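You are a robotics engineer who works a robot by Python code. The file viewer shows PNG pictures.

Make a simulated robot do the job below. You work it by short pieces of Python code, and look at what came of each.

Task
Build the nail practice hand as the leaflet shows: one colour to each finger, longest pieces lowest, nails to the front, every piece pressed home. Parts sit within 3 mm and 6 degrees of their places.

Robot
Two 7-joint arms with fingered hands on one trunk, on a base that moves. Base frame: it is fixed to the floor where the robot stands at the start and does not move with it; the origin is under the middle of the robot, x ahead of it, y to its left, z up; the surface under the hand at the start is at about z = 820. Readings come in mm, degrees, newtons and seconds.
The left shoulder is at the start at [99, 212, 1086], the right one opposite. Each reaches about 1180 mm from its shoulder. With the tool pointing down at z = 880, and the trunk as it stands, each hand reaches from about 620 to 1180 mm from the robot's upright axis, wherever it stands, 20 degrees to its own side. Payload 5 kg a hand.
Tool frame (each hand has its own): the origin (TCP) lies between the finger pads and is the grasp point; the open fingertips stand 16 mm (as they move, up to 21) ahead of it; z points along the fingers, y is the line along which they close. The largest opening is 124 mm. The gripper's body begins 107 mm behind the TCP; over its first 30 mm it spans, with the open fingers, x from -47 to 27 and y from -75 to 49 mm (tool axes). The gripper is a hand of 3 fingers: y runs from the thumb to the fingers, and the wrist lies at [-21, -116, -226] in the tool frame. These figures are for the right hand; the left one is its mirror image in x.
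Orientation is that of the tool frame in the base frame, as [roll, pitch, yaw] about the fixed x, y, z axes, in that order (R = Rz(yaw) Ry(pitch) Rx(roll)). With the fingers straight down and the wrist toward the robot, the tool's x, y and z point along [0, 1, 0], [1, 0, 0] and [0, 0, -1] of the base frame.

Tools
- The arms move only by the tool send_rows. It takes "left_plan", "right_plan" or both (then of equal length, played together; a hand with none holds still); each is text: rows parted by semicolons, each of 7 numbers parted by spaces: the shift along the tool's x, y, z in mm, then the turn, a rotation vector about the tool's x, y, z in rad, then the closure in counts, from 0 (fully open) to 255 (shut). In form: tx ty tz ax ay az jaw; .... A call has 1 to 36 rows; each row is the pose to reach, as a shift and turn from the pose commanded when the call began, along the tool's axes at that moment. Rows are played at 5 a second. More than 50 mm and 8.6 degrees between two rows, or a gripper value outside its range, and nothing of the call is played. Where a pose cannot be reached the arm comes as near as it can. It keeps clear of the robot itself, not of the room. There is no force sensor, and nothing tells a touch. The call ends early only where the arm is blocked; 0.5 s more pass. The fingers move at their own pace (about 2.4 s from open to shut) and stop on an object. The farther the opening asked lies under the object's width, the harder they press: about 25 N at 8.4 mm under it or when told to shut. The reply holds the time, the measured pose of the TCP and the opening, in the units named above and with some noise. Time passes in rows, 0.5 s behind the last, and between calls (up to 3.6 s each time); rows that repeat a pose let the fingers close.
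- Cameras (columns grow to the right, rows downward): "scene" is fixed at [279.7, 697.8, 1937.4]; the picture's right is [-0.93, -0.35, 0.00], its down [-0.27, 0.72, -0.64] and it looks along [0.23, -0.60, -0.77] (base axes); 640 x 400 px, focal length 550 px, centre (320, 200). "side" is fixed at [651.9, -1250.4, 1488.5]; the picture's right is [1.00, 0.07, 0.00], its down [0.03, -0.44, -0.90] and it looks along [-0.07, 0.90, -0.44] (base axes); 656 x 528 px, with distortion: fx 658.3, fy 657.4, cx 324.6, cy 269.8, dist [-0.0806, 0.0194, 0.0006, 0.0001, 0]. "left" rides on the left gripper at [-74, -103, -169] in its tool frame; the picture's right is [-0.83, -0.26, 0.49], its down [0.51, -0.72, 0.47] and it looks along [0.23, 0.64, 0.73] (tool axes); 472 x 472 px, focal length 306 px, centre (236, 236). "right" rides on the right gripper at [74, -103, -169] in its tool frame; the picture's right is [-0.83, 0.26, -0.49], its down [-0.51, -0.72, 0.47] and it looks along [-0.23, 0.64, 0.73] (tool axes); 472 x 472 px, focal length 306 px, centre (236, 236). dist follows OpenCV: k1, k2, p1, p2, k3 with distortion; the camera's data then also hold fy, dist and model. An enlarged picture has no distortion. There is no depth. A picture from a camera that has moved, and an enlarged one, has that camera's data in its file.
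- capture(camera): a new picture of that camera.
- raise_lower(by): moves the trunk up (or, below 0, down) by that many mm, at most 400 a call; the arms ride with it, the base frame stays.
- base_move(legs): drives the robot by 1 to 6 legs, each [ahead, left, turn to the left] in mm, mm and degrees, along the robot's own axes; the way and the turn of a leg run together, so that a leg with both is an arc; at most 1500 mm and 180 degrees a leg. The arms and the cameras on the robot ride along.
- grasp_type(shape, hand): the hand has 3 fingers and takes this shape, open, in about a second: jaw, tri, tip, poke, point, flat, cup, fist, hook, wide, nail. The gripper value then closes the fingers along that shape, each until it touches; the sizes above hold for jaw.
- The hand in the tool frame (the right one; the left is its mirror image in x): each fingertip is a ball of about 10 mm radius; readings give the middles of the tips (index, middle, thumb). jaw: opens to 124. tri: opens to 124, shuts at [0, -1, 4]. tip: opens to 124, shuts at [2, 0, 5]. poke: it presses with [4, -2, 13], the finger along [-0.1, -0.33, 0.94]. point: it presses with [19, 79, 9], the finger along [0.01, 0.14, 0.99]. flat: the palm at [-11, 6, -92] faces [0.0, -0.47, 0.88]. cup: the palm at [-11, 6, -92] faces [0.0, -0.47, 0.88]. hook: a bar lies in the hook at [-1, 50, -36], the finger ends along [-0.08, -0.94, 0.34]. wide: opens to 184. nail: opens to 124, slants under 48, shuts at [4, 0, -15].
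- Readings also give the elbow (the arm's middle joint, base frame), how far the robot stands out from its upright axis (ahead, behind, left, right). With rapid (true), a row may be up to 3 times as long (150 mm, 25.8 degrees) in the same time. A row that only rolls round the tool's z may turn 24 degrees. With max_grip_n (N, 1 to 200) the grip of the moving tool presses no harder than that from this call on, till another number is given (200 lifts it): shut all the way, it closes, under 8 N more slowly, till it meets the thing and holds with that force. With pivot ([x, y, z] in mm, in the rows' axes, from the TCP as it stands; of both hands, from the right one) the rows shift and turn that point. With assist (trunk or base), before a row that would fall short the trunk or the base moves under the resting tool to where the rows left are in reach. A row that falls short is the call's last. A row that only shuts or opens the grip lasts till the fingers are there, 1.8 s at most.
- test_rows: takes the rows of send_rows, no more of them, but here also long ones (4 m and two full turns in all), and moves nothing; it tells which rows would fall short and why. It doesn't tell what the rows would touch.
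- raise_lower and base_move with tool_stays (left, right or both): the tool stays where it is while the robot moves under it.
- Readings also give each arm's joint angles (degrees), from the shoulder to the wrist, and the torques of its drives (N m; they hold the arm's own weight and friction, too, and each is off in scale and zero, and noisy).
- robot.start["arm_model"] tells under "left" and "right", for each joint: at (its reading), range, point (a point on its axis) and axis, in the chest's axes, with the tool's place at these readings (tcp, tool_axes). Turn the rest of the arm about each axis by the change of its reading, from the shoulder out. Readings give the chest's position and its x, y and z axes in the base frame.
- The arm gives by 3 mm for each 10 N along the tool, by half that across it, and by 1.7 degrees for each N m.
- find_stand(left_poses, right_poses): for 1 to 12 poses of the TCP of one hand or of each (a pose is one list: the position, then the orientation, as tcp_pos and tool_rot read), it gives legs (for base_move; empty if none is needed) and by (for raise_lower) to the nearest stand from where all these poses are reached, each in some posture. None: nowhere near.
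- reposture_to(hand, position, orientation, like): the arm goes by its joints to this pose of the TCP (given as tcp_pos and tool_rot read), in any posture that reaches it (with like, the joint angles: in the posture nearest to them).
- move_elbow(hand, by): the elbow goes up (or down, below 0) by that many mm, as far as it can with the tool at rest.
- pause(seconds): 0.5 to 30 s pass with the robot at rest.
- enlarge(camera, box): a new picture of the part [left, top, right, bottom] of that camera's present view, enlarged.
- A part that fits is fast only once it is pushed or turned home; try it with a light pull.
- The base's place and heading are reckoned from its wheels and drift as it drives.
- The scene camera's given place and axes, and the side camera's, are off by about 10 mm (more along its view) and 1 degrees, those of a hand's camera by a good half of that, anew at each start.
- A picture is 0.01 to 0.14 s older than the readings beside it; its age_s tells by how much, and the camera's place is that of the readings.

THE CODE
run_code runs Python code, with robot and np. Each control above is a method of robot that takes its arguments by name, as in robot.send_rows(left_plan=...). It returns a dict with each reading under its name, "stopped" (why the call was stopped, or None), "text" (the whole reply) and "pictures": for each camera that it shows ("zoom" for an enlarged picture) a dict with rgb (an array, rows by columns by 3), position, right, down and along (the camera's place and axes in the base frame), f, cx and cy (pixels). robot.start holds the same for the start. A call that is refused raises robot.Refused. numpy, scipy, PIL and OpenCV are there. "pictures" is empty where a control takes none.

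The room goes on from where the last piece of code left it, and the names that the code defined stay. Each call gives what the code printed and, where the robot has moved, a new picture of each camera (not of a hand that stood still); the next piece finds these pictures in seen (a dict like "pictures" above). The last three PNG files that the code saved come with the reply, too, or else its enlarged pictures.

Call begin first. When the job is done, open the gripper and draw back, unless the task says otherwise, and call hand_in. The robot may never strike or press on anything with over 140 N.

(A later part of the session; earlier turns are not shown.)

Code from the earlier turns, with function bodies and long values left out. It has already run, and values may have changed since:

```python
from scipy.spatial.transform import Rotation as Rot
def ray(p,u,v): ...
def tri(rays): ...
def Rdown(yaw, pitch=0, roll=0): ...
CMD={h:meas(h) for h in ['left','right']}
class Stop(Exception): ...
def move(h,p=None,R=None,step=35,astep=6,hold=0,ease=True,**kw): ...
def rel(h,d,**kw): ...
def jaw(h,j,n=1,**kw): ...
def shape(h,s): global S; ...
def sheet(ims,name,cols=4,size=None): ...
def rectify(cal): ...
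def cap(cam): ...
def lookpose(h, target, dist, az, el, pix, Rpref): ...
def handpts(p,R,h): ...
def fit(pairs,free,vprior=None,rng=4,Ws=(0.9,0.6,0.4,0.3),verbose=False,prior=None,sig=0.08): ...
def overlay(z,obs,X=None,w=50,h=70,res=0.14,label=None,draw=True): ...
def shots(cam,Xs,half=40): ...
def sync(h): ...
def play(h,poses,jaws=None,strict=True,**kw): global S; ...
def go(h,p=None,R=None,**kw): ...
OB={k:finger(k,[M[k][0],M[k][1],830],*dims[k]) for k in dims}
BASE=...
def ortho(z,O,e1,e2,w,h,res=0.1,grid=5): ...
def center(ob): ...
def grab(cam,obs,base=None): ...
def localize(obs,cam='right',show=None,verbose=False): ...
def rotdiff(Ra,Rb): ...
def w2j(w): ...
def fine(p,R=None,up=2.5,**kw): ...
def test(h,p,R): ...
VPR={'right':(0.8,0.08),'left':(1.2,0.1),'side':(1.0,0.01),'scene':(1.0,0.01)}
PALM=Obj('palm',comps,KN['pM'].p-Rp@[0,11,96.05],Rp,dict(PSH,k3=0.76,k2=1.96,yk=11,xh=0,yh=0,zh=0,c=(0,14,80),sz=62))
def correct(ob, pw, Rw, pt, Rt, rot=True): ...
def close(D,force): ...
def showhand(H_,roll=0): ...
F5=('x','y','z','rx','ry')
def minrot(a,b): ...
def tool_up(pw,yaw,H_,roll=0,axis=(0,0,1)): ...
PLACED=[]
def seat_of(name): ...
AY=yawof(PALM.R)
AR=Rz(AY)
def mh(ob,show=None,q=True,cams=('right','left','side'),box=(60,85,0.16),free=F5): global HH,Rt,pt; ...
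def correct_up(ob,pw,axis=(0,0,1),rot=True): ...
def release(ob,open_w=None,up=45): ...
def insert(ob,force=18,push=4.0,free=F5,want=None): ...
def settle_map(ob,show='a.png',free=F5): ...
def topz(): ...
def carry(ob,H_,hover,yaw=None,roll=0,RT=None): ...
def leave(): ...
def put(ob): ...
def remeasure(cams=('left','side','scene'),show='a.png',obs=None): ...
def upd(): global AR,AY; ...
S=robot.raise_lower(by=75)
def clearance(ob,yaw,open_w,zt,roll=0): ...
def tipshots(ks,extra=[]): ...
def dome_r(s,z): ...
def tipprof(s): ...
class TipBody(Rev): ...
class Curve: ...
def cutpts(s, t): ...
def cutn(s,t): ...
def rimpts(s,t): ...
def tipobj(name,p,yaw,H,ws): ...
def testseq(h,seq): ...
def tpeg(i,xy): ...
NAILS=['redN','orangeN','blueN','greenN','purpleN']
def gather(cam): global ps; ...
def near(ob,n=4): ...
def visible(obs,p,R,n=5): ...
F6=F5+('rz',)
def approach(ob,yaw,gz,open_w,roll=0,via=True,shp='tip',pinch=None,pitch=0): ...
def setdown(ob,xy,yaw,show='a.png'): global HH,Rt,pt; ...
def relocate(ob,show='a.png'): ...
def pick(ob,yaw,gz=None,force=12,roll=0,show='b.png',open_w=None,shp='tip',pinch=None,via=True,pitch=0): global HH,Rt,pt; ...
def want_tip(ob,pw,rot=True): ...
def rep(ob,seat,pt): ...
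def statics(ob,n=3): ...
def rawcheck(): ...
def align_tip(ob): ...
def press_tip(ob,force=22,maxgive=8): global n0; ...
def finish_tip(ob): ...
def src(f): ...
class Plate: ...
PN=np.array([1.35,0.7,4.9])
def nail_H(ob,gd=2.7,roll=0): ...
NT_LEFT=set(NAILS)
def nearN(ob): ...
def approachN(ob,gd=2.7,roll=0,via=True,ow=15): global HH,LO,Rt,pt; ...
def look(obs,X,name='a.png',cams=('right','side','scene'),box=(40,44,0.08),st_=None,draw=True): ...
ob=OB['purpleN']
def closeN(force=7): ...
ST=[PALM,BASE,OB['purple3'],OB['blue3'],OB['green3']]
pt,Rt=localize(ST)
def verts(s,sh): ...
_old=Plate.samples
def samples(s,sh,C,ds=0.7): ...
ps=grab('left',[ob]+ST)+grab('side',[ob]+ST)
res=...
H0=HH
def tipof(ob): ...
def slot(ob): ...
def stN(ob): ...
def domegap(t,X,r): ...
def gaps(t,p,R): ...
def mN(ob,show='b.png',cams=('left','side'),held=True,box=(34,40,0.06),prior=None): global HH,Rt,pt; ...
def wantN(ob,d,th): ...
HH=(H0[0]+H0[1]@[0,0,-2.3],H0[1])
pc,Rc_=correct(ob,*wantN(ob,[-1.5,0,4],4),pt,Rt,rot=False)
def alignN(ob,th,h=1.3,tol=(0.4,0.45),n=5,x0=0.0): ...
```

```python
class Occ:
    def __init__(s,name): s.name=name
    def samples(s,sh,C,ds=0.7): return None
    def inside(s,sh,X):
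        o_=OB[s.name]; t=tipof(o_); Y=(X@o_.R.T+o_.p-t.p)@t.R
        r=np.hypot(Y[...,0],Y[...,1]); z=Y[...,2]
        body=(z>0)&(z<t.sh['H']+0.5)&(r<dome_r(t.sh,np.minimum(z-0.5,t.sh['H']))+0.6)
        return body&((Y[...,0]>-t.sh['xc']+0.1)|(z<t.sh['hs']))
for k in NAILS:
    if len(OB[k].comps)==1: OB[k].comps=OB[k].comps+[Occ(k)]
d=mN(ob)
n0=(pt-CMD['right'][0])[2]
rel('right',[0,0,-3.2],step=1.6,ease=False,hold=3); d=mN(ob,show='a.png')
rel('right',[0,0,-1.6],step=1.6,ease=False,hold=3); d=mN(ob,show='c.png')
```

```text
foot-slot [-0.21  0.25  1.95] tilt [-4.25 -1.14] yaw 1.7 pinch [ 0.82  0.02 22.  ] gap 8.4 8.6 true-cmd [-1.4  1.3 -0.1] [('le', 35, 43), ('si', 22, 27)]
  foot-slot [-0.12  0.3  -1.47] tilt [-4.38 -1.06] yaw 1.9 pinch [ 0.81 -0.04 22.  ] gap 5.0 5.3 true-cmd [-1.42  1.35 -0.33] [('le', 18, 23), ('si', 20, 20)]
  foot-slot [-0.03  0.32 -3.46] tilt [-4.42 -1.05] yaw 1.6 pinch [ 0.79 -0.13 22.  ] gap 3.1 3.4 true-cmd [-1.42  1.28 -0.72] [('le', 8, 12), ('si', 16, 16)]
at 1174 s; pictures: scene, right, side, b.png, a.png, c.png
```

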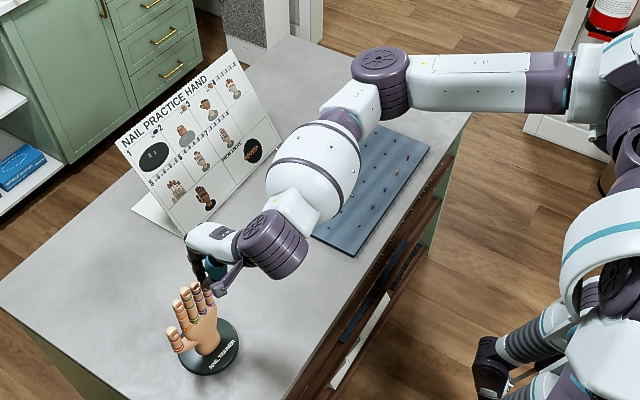

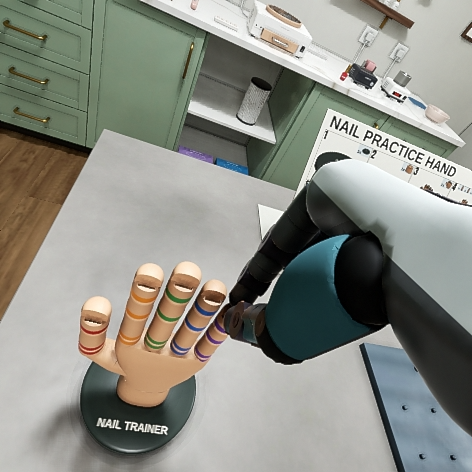

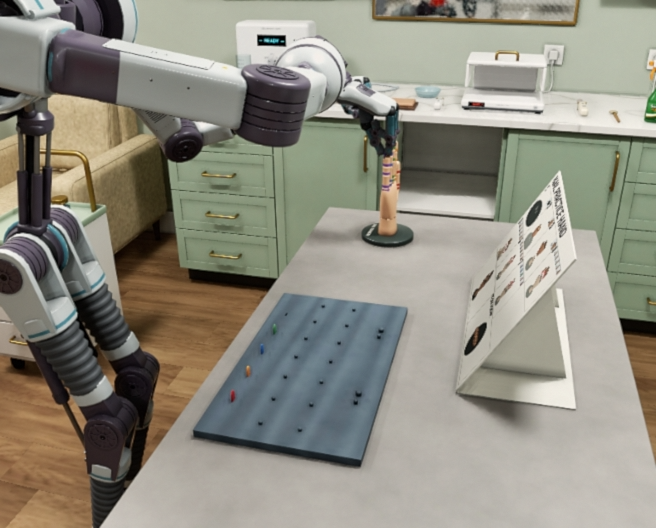

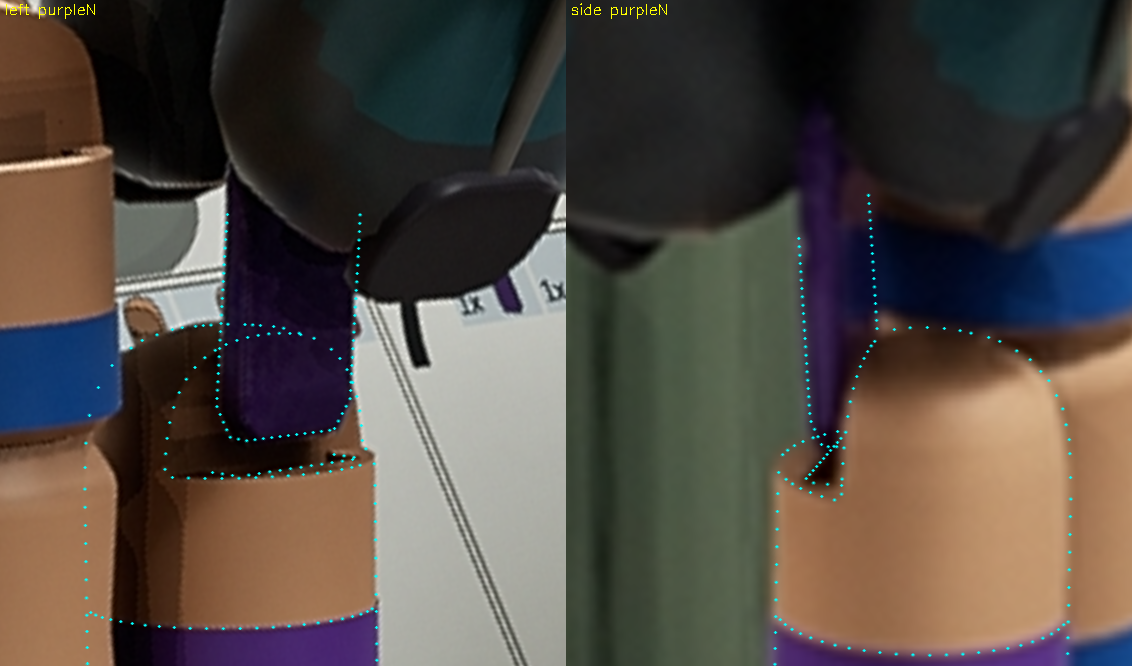

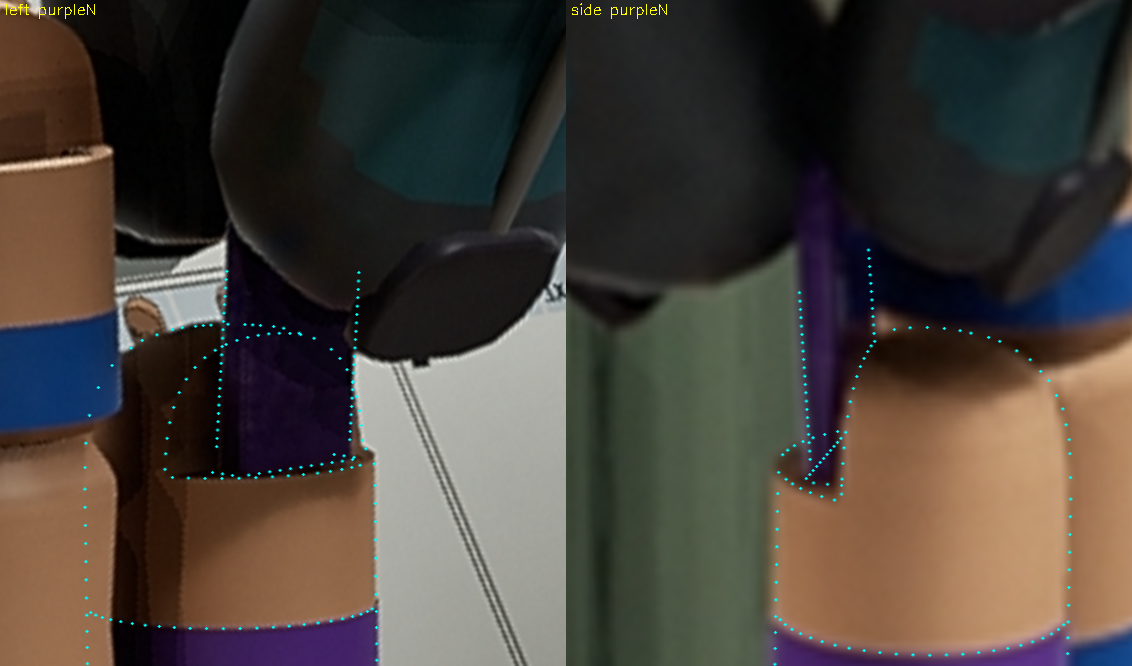

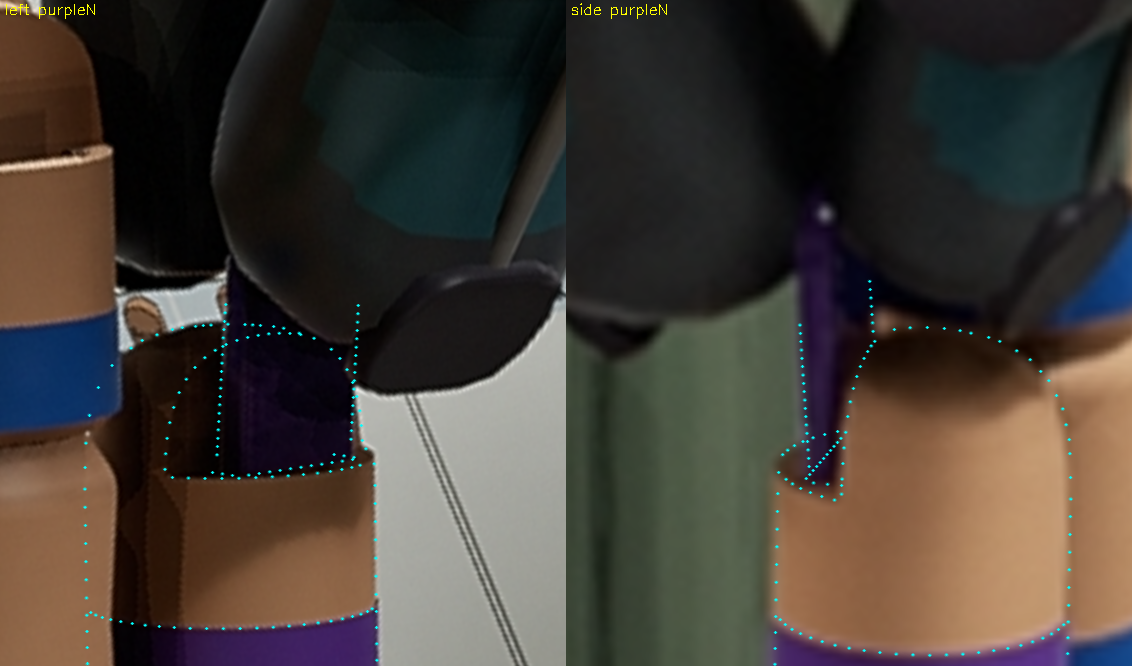

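```python
rel('right',[0,0,-1.4],step=1.6,ease=False,hold=3); d=mN(ob,show='a.png')
def openN():
    play('right',[CMD['right']]*7,[w2j(w) for w in(0.5,4,4,7.5,11,14.5,18)]); jaw('right',w2j(18),3)
openN(); rel('right',[0,0,25],step=6,hold=3)
ob.sh.pop('zmax',None)
d=mN(ob,held=False,cams=('left','side','right'),prior=dict(x=1,y=1,z=3,rx=3,ry=3,rz=2),show='b.png',box=(34,44,0.07))
```

```text
foot-slot [-0.02  0.47 -4.48] tilt [-4.42 -0.95] yaw 1.5 pinch [ 0.82 -0.29 22.  ] gap 2.1 2.5 true-cmd [-1.39  1.29 -0.33] [('le', 5, 9), ('si', 16, 16)]
  foot-slot [-0.11  0.03 -4.4 ] tilt [-3.69  0.16] yaw 0.6  [('le', 66, 72), ('si', 42, 51), ('ri', 6, 6)]
at 1180 s; pictures: scene, right, side, a.png, b.png
```

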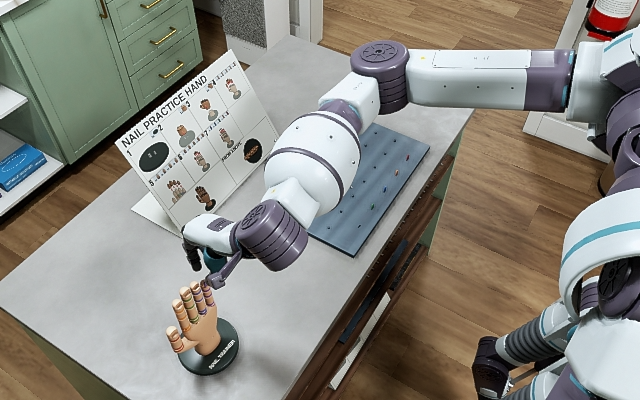

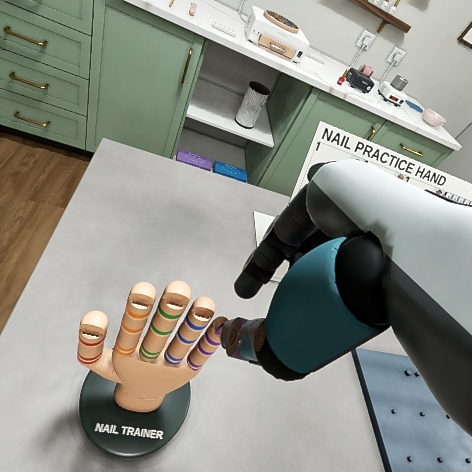

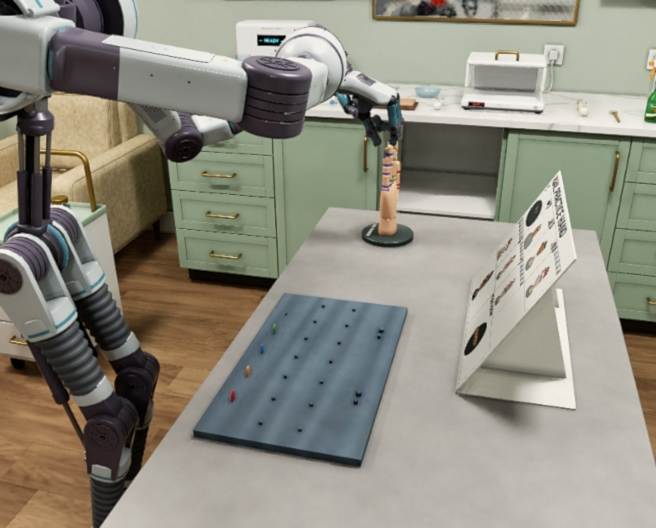

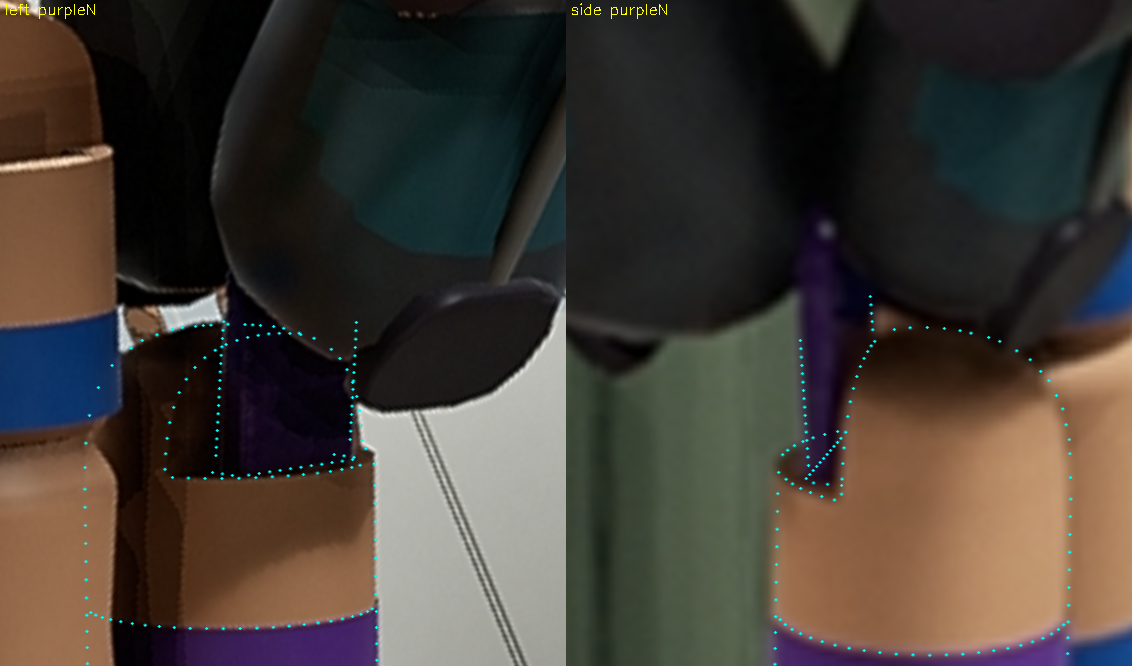

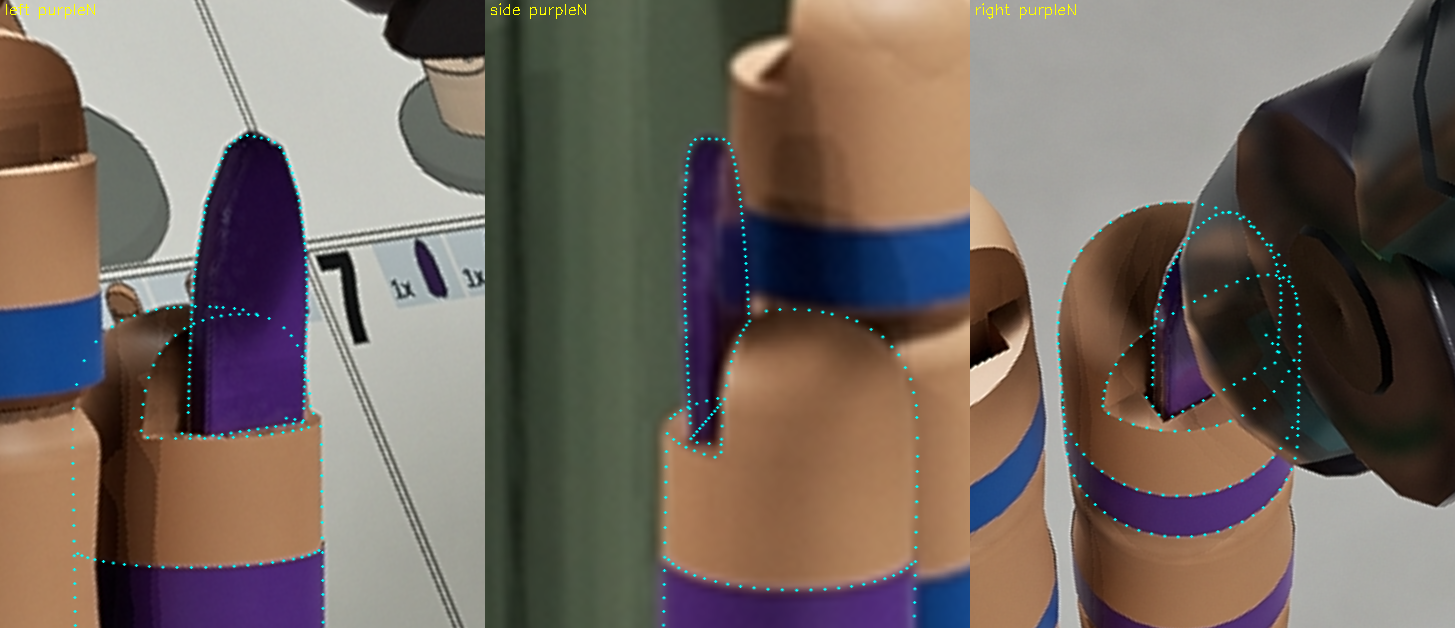

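```python
go('right',CMD['right'][0]+[0,-20,60],Rdown(AY),step=15)
shape('right','poke'); jaw('right',0,3,max_grip_n=200); print(S['right_fingertips'],S['right_grip_width'])
pt,Rt=localize(stN(ob)); ims=[]
for cam in('side','left','right'):
    z=shots(cam,[pt+Rt@[0,0,-20]],{'side':45,'left':50,'right':90}[cam])[0]
    ims.append(ortho(z,pt+Rt@[0,0,-20],Rt[:,1],-Rt[:,2],100,100,0.17,grid=10) if cam=='side' else overlay(z,[],pt+Rt@[0,0,-20],100,100,0.17))
sheet(ims,'a.png')
```

```text
[[4.1, 2.6, 3.7], [-12.5, -3.7, -56.6], [8.0, -4.5, -49.4]] 0.0
at 1184 s; pictures: scene, right, side, a.png
```

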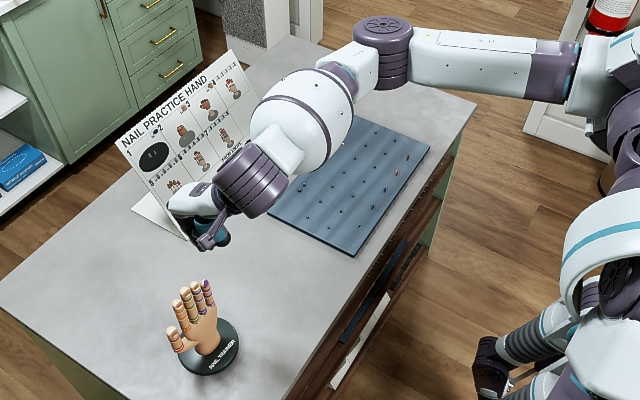

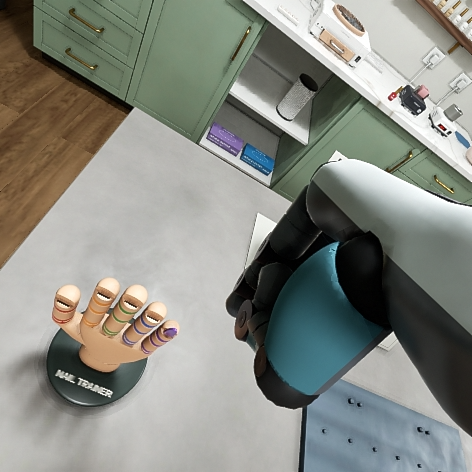

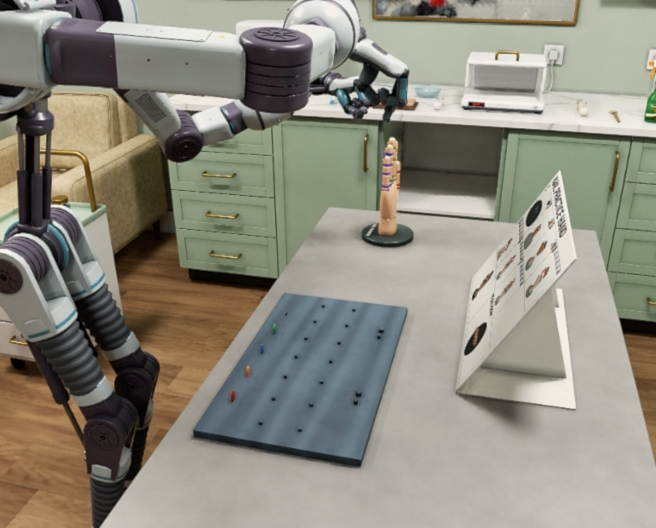

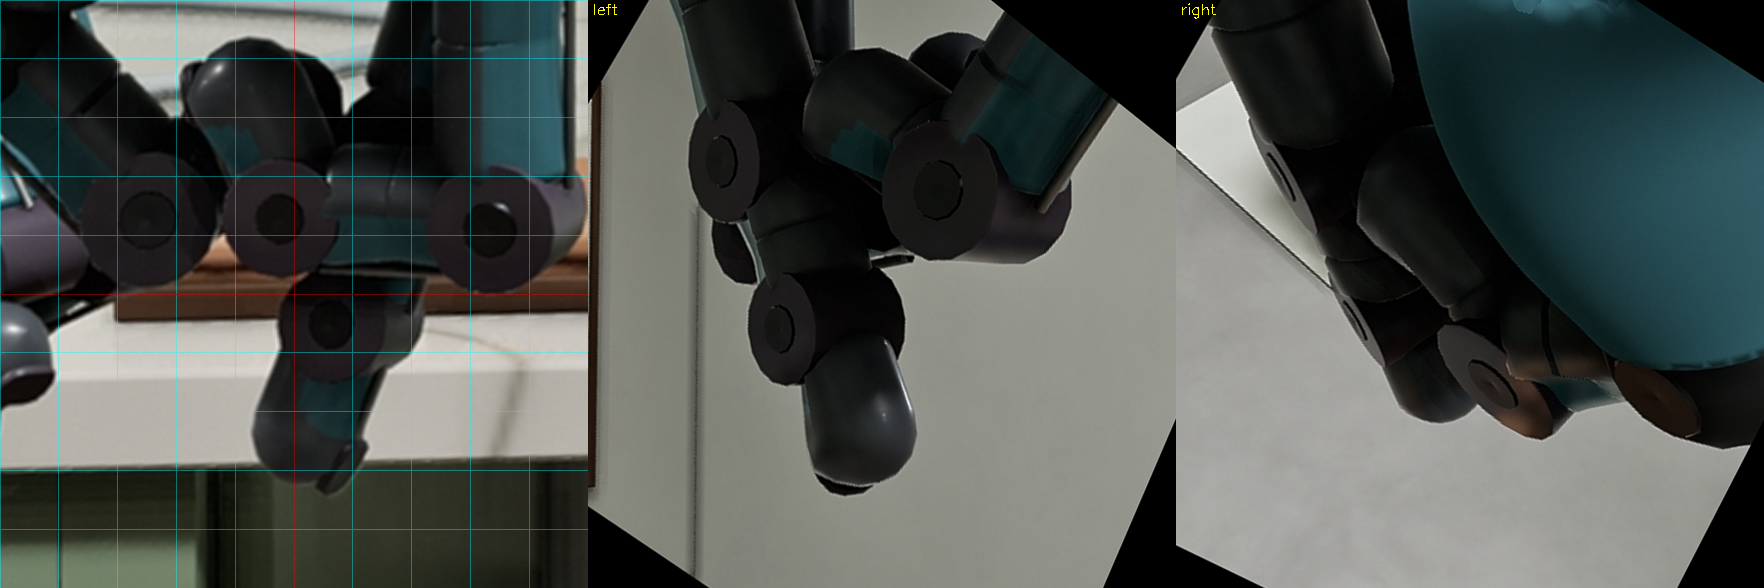

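```python
BALL=np.array([4.1,2.3,3.7]); BR=9.3
def topN(ob): return ob.p+ob.R@[0,0,ob.sh['H']]
def ballrep(ob):
    s,Rs=slot(ob); b=Rs.T@(pt+Rt@BALL-topN(ob))-[0,0,BR]; print('    ball over top',b,'true-cmd',pt-CMD['right'][0],'tip',S['right_fingertips'][0]); return b
PFREE=dict(x=0.7,y=0.7,z=3,rx=2,ry=3,rz=1.5)
def overN(ob,roll=0,dx=-0.3):
    global pt,Rt
    s,Rs=slot(ob); R=Rdown(AY,0,roll); tgt=lambda h: topN(ob)+Rs@[dx,0,BR+h]-R@BALL
    go('right',tgt(25),R,step=15,hold=2); pt,Rt=localize(stN(ob))
    move('right',CMD['right'][0]+tgt(5)-pt,step=8,hold=3); pt,Rt=localize(stN(ob)); ballrep(ob)
    for i in range(4):
        e=topN(ob)+Rs@[dx,0,BR+1.5]-(pt+Rt@BALL)
        (move('right',CMD['right'][0]+e,step=3,hold=3) if i==0 else fine(CMD['right'][0]+e)); pt,Rt=localize(stN(ob)); b=ballrep(ob)
        if abs(b[0]-dx)<0.5 and abs(b[1])<0.6: break
print(Rdown(0,0,-5)[:,2])
overN(ob,roll=-5 if Rdown(0,0,-5)[1,2]>0 else 5)
d=mN(ob,held=False,prior=PFREE,box=(34,44,0.07))
```

```text
[ 0.   -0.09 -1.  ]
    ball over top [-0.82 -0.22  5.16] true-cmd [-1.5   1.3   0.01] tip [4.3, 1.0, 3.7]
    ball over top [-0.8 -0.2  1.7] true-cmd [-2.04  1.24  0.22] tip [4.3, 1.0, 3.7]
    ball over top [ 0.44 -0.08  1.21] true-cmd [-1.35  0.96 -0.09] tip [4.3, 1.0, 3.7]
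    ball over top [-0.27 -0.13  0.98] true-cmd [-1.36  0.83 -0.6 ] tip [4.3, 1.0, 3.7]
  foot-slot [-0.13 -0.02 -4.43] tilt [-3.37  0.11] yaw 0.5  [('le', 66, 72), ('si', 52, 57)]
at 1192 s; pictures: scene, right, side, b.png
```

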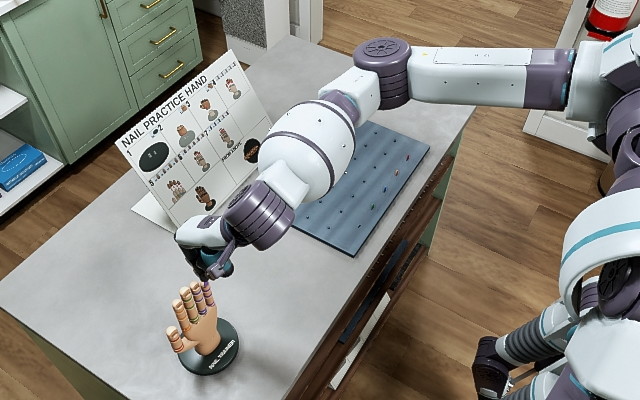

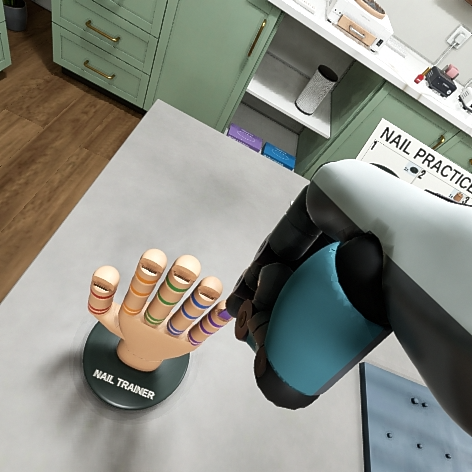

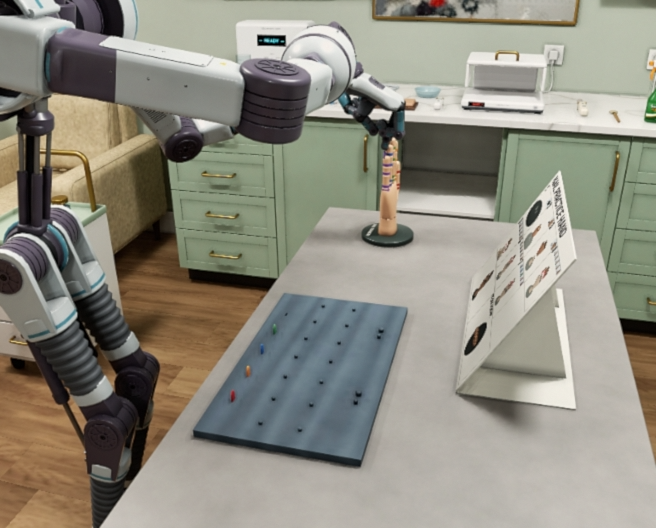

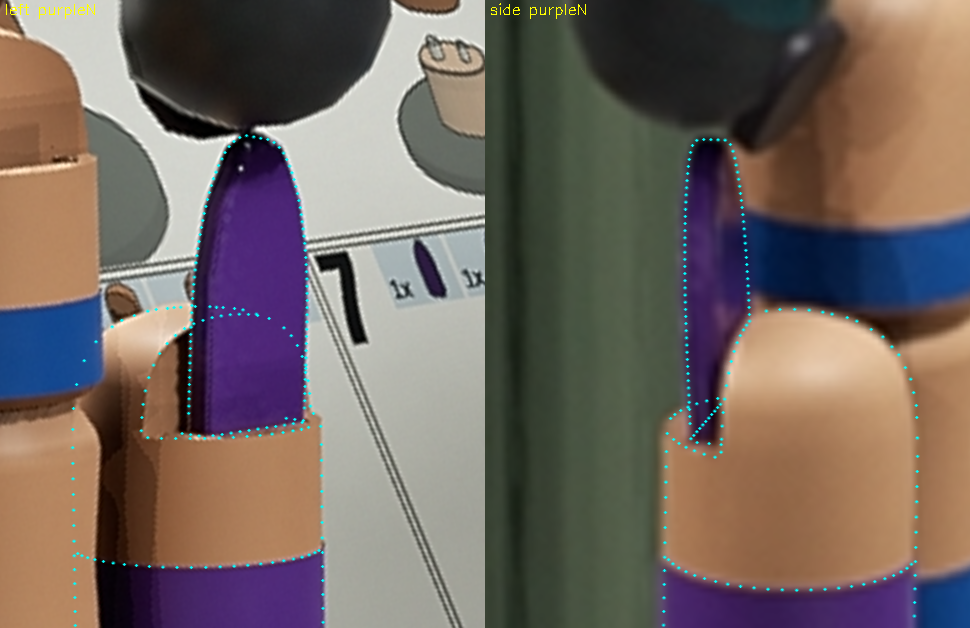

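```python
BALL=np.array([4.2,1.1,3.7])
n0=np.mean([0.01,0.22,-0.09,-0.6])
def pstep(ob,dz,dx=0,dy=0,show='b.png'):
    rel('right',AR@[dx,dy,-dz],step=1.6,ease=False,hold=3); d=mN(ob,held=False,prior=PFREE,box=(34,44,0.07),show=show); b=ballrep(ob)
    F=((pt-CMD['right'][0])[2]-n0)/0.3; print('      %.0f N'%F); return d,b,F
d,b,F=pstep(ob,2.2,0.6); d,b,F=pstep(ob,1.5,0.5,show='a.png'); d,b,F=pstep(ob,1.5,0.3,show='c.png')
```

```text
foot-slot [-0.44  0.04 -4.53] tilt [-2.68  0.49] yaw 0.6  [('le', 59, 63), ('si', 48, 49)]
    ball over top [-1.46 -0.28 -0.67] true-cmd [-1.88  0.86 -0.15] tip [4.3, 1.0, 3.7]
      -0 N
  foot-slot [-0.28  0.15 -5.29] tilt [-3.39 -0.  ] yaw 0.2  [('le', 48, 65), ('si', 48, 53)]
    ball over top [-0.77  0.25 -0.26] true-cmd [-1.74  1.27  0.97] tip [4.7, 1.4, 3.5]
      4 N
  foot-slot [-0.47  0.09 -6.  ] tilt [-4.32 -0.33] yaw -0.3  [('le', 0, 0), ('si', 52, 52)]
    ball over top [-0.74  0.46  0.05] true-cmd [-2.58  1.5   2.04] tip [4.9, 0.6, 3.6]
      7 N
at 1194 s; pictures: scene, side, b.png, a.png, c.png
```

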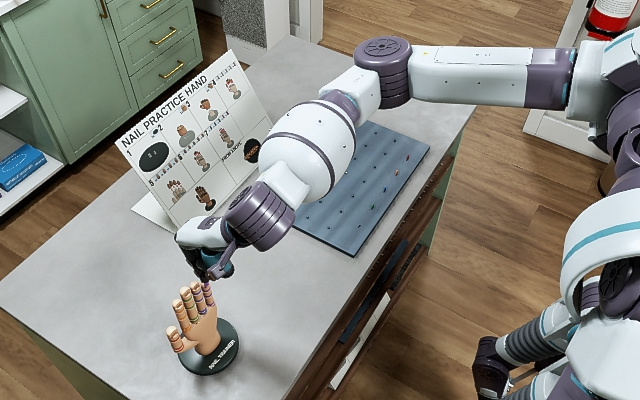

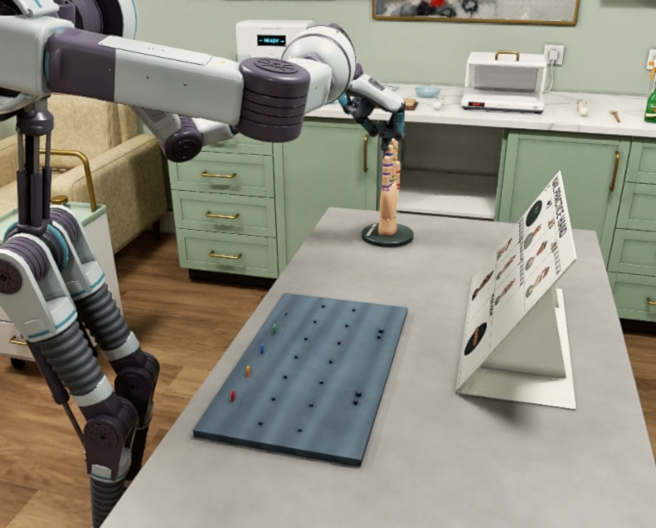

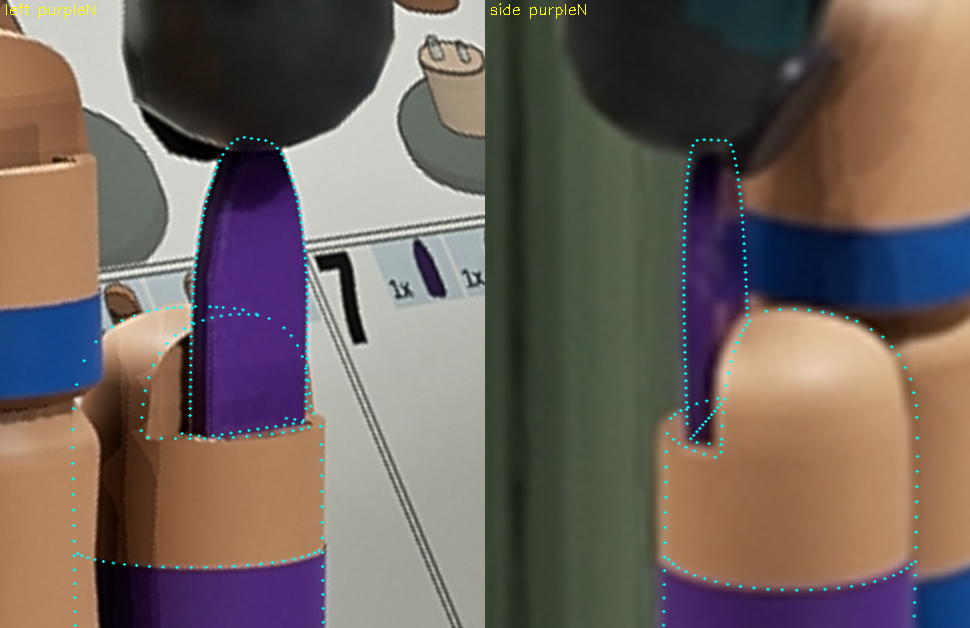

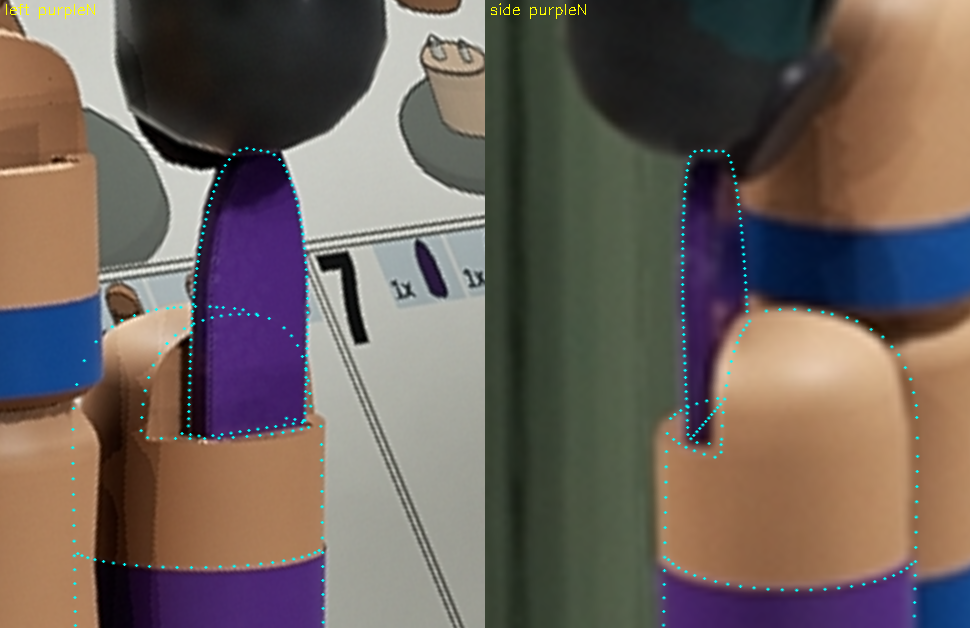

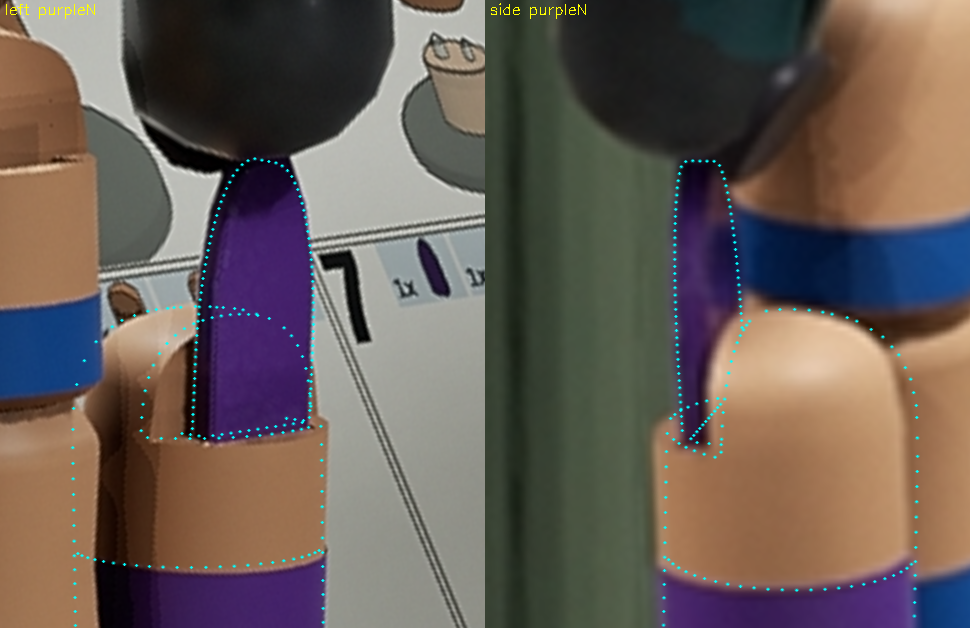

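```python
def mP(ob,show='b.png',cams=('left','side'),zmax=22.3,box=(34,44,0.07)):
    global pt,Rt
    t=tipof(ob); ST=[o_ for o_ in stN(ob) if o_.name[:-1]!=t.name[:-1]]; s,Rs=slot(ob)
    ST=[PALM,BASE]+sorted([o_ for o_ in PLACED if o_.name[-1]!='N' and o_.name[:-1]!=t.name[:-1]],key=lambda o_:np.linalg.norm(center(o_)-center(t)))[:3]
    pt,Rt=localize(ST); d=Rs.T@(ob.p-s); ob.sh['zmin']=1.2-d[2]
    if zmax: ob.sh['zmax']=zmax
    else: ob.sh.pop('zmax',None)
    ps=[]
    for cam in cams: ps+=grab(cam,[ob,t]+ST)
    res=fit(ps,{ob.name:list(F6),t.name:list(F5)+(['rz'] if 'right' in cams else [])},{z['view']:VPR[z['cam']] for z,_ in ps},rng=1.5,prior={ob.name:PFREE,t.name:dict(x=1,y=1,z=1,rx=2,ry=2,rz=1)})
    s,Rs=slot(ob); d=Rs.T@(ob.p-s); ax=Rs.T@ob.R@[0,0,1]
    print('  foot-slot',d,'tilt in tip',np.degrees(ax[:2]),'yaw %.1f'%rotdiff(ob.R,Rs)[2],'| tip tilt',np.degrees((AR.T@t.R@[0,0,1])[:2]),'tip moved',AR.T@(t.p-T0.p),'ball depth %.1f'%((Rs.T@(pt+Rt@BALL-s))[2]-BR-25),[(z['cam'][:2],res['info'][i]['n'],res['info'][i]['nall']) for i,(z,o_) in enumerate(ps) if o_ is ob])
    if show: sheet([overlay(z,[ob,t],s+[0,0,8],*box) for z,o_ in ps if o_ is ob],show)
    return d
def pstep(ob,dz,dx=0,dy=0,show='b.png'):
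    rel('right',AR@[dx,dy,-dz],step=1.6,ease=False,hold=3); d=mP(ob,show=show); b=ballrep(ob)
    F=((pt-CMD['right'][0])[2]-n0)/0.3; print('      %.0f N'%F); return d,b,F
T0=tipof(ob).copy(); d=mP(ob,show=None)
d,b,F=pstep(ob,1.2,1.4,-0.3,show='a.png'); d,b,F=pstep(ob,1.4,0.6,show='c.png')
```

```text
foot-slot [ 0.13 -0.14 -4.52] tilt in tip [-1.33  0.78] yaw 0.1 | tip tilt [-1.59 -0.54] tip moved [-0.34  0.35 -0.06] ball depth -5.6 [('le', 49, 51), ('si', 42, 42)]
  foot-slot [-0.01 -0.04 -4.53] tilt in tip [0.31 0.02] yaw -0.1 | tip tilt [-1.55 -0.6 ] tip moved [ 0.18  0.16 -0.11] ball depth -6.1 [('le', 48, 55), ('si', 40, 40)]
    ball over top [-0.65  0.96 -1.53] true-cmd [-3.03  2.18  2.83] tip [4.9, 0.6, 3.6]
      10 N
  foot-slot [ 0.06 -0.03 -4.48] tilt in tip [0.21 0.53] yaw 0.0 | tip tilt [-2.16 -0.58] tip moved [ 0.45 -0.01 -0.12] ball depth -6.0 [('le', 44, 47), ('si', 35, 36)]
    ball over top [ 0.    1.15 -1.54] true-cmd [-3.08  2.45  4.21] tip [5.0, 1.6, 3.8]
      14 N
at 1196 s; pictures: scene, side, a.png, c.png
```

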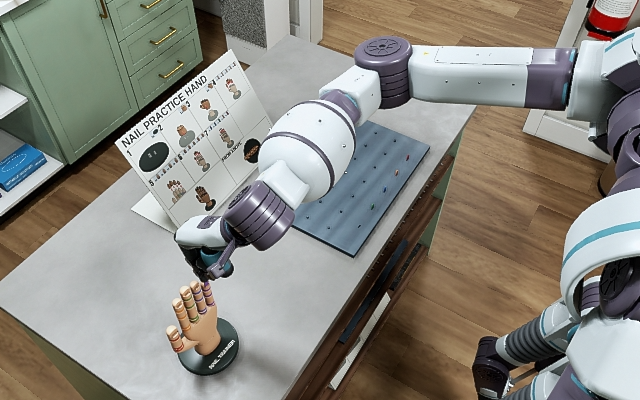

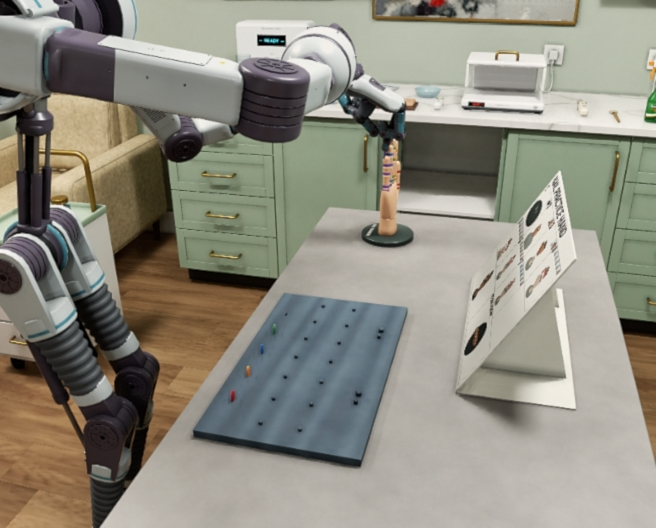

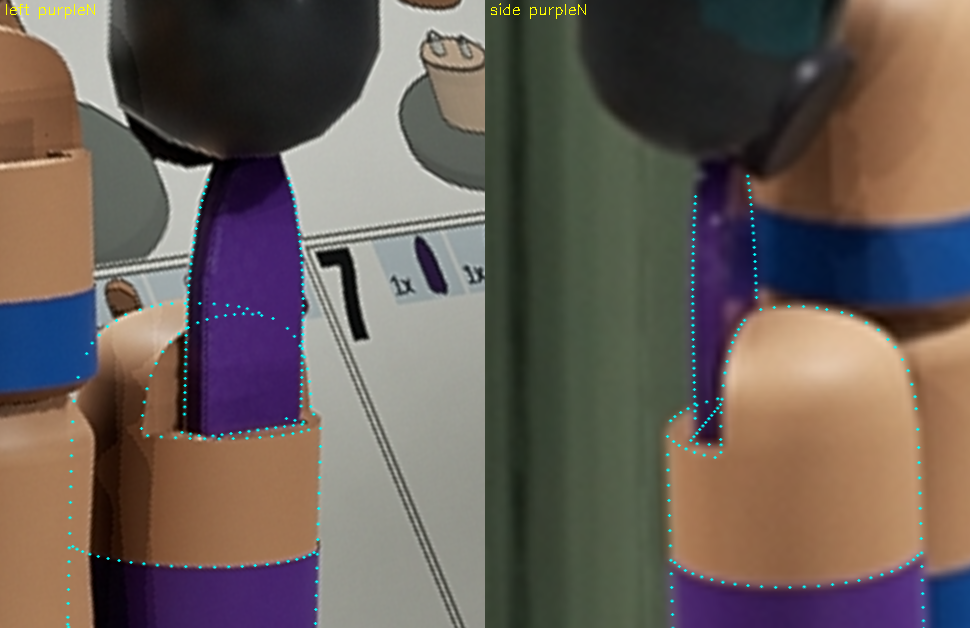

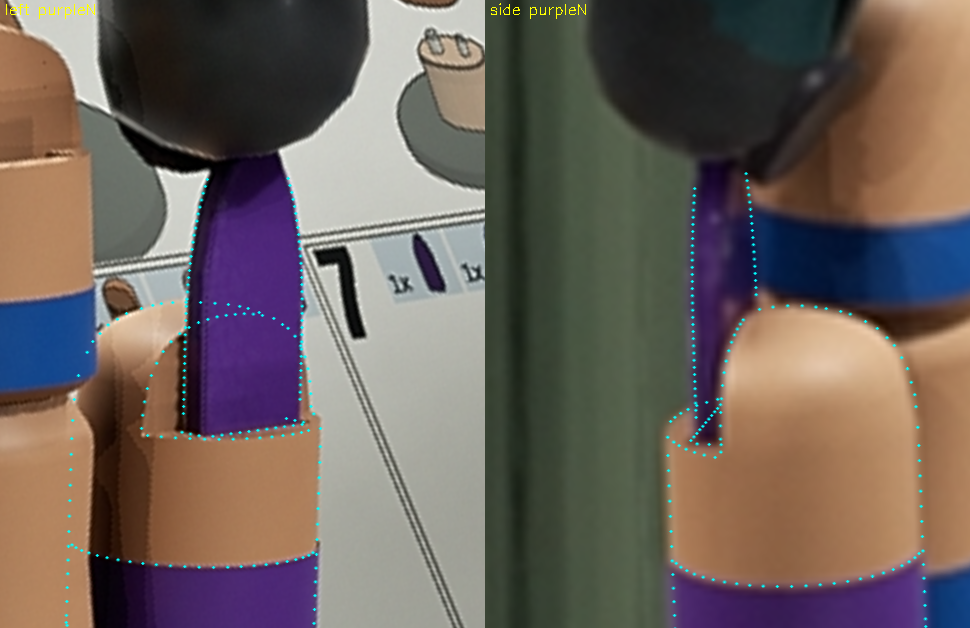

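```python
rel('right',AR@[-1.5,0,5],step=1.8,ease=False,hold=1); rel('right',[0,0,25],step=8,hold=3); sync('right')
d=mP(ob,zmax=None,cams=('left','side','right'))
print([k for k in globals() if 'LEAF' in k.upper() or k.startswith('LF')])
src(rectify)
```

```text
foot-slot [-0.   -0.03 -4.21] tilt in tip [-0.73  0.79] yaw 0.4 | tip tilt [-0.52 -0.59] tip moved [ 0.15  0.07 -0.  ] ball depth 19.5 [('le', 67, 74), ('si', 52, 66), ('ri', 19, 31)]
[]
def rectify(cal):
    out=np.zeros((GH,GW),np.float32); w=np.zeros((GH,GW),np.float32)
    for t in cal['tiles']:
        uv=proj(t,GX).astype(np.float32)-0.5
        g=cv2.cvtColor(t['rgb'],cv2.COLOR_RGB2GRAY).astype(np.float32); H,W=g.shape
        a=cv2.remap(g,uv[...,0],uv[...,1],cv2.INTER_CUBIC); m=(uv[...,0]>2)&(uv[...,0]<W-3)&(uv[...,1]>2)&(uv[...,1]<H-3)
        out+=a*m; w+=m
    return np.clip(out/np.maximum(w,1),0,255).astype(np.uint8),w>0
at 1200 s; pictures: scene, right, side, b.png
```

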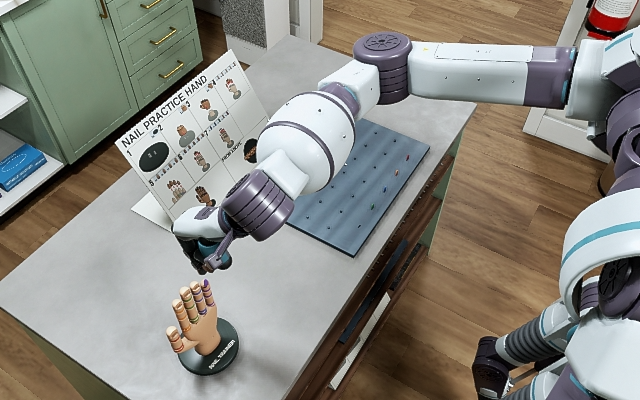

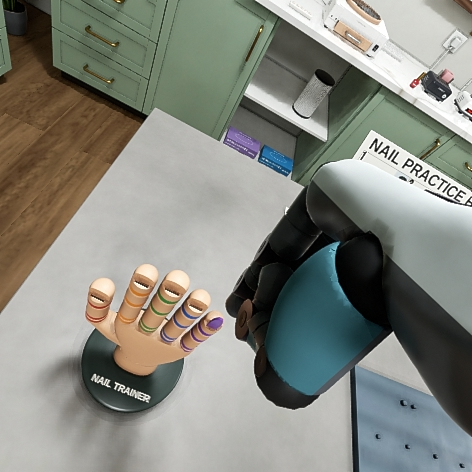

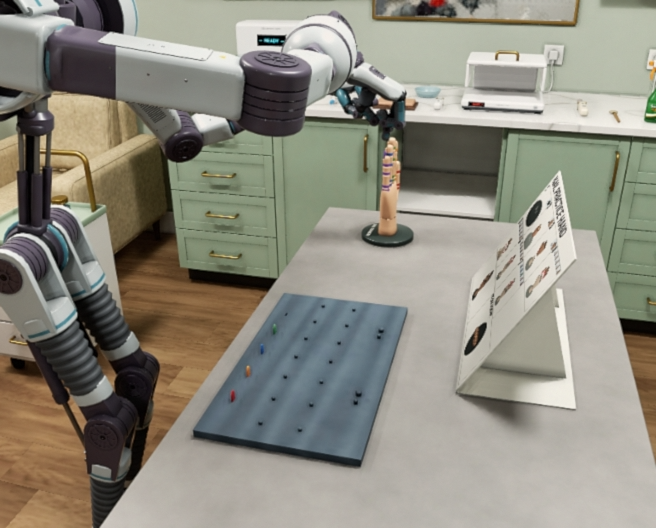

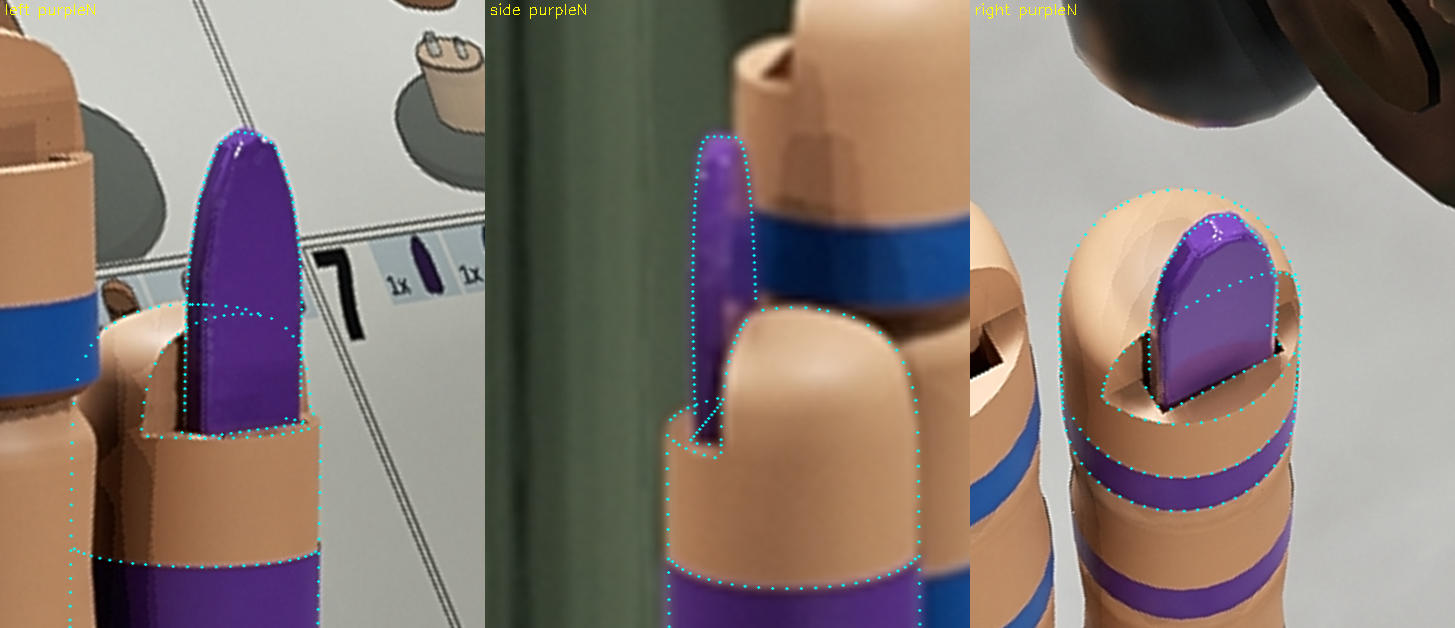

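```python
rel('right',[0,0,40]); go('right',[660,100,1120],Rdown(0))
sc=cap('scene'); sd=cap('side')
Xf,e=tri([ray(sc,205,198),ray(sd,482,283)]); print(Xf,e)
Xa,e=tri([ray(sc,252,150),ray(sd,476,338)]); print(Xa,e)
Xb,e=tri([ray(sc,153,157),ray(sd,534,211)]); print(Xb,e)
nl=np.cross(Xa-Xf,Xb-Xf); nl/=np.linalg.norm(nl); nl*=np.sign(nl[2]); print(nl)
az=np.degrees(np.arctan2(nl[1],nl[0])); el=np.degrees(np.arcsin(nl[2]))
pL,RL=lookpose('right',Xf+[0,-20,20],290,az,el,(150,150),Rdown(0)); print(pL,RL[:,2],(handpts(pL,RL,'right')-Xf)@nl,handpts(pL,RL,'right'))
print(test('right',pL,RL)[:300])
```

```text
[877.14 -63.12 871.29] [0.4245455660090216, 0.4245455660092339]
[ 840.37 -266.13  867.85] [1.4912380331293182, 1.4912380331294017]
[ 970.84  -28.62 1016.8 ] [0.3520346209869546, 0.3520346209869053]
[-0.85  0.14  0.51]
[ 745.03 -174.16  904.35] [ 0.2  -0.19 -0.96] [102.42 162.67  62.81 353.72 292.35 181.49] [[ 748.02 -177.07  889.94]
 [ 678.47 -160.21  887.77]
 [ 811.6  -188.12  920.93]
 [ 584.83 -127.46 1097.03]
 [ 631.07  -49.83 1031.63]
 [ 725.16 -154.81 1000.42]]
every row is in reach
right fingertips at the last pose, as now bent (base frame): [[748.0, -170.0, 900.0], [727.0, -174.0, 960.0], [734.0, -155.0, 950.0]]
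at 1203 s; pictures: scene, right, side
```

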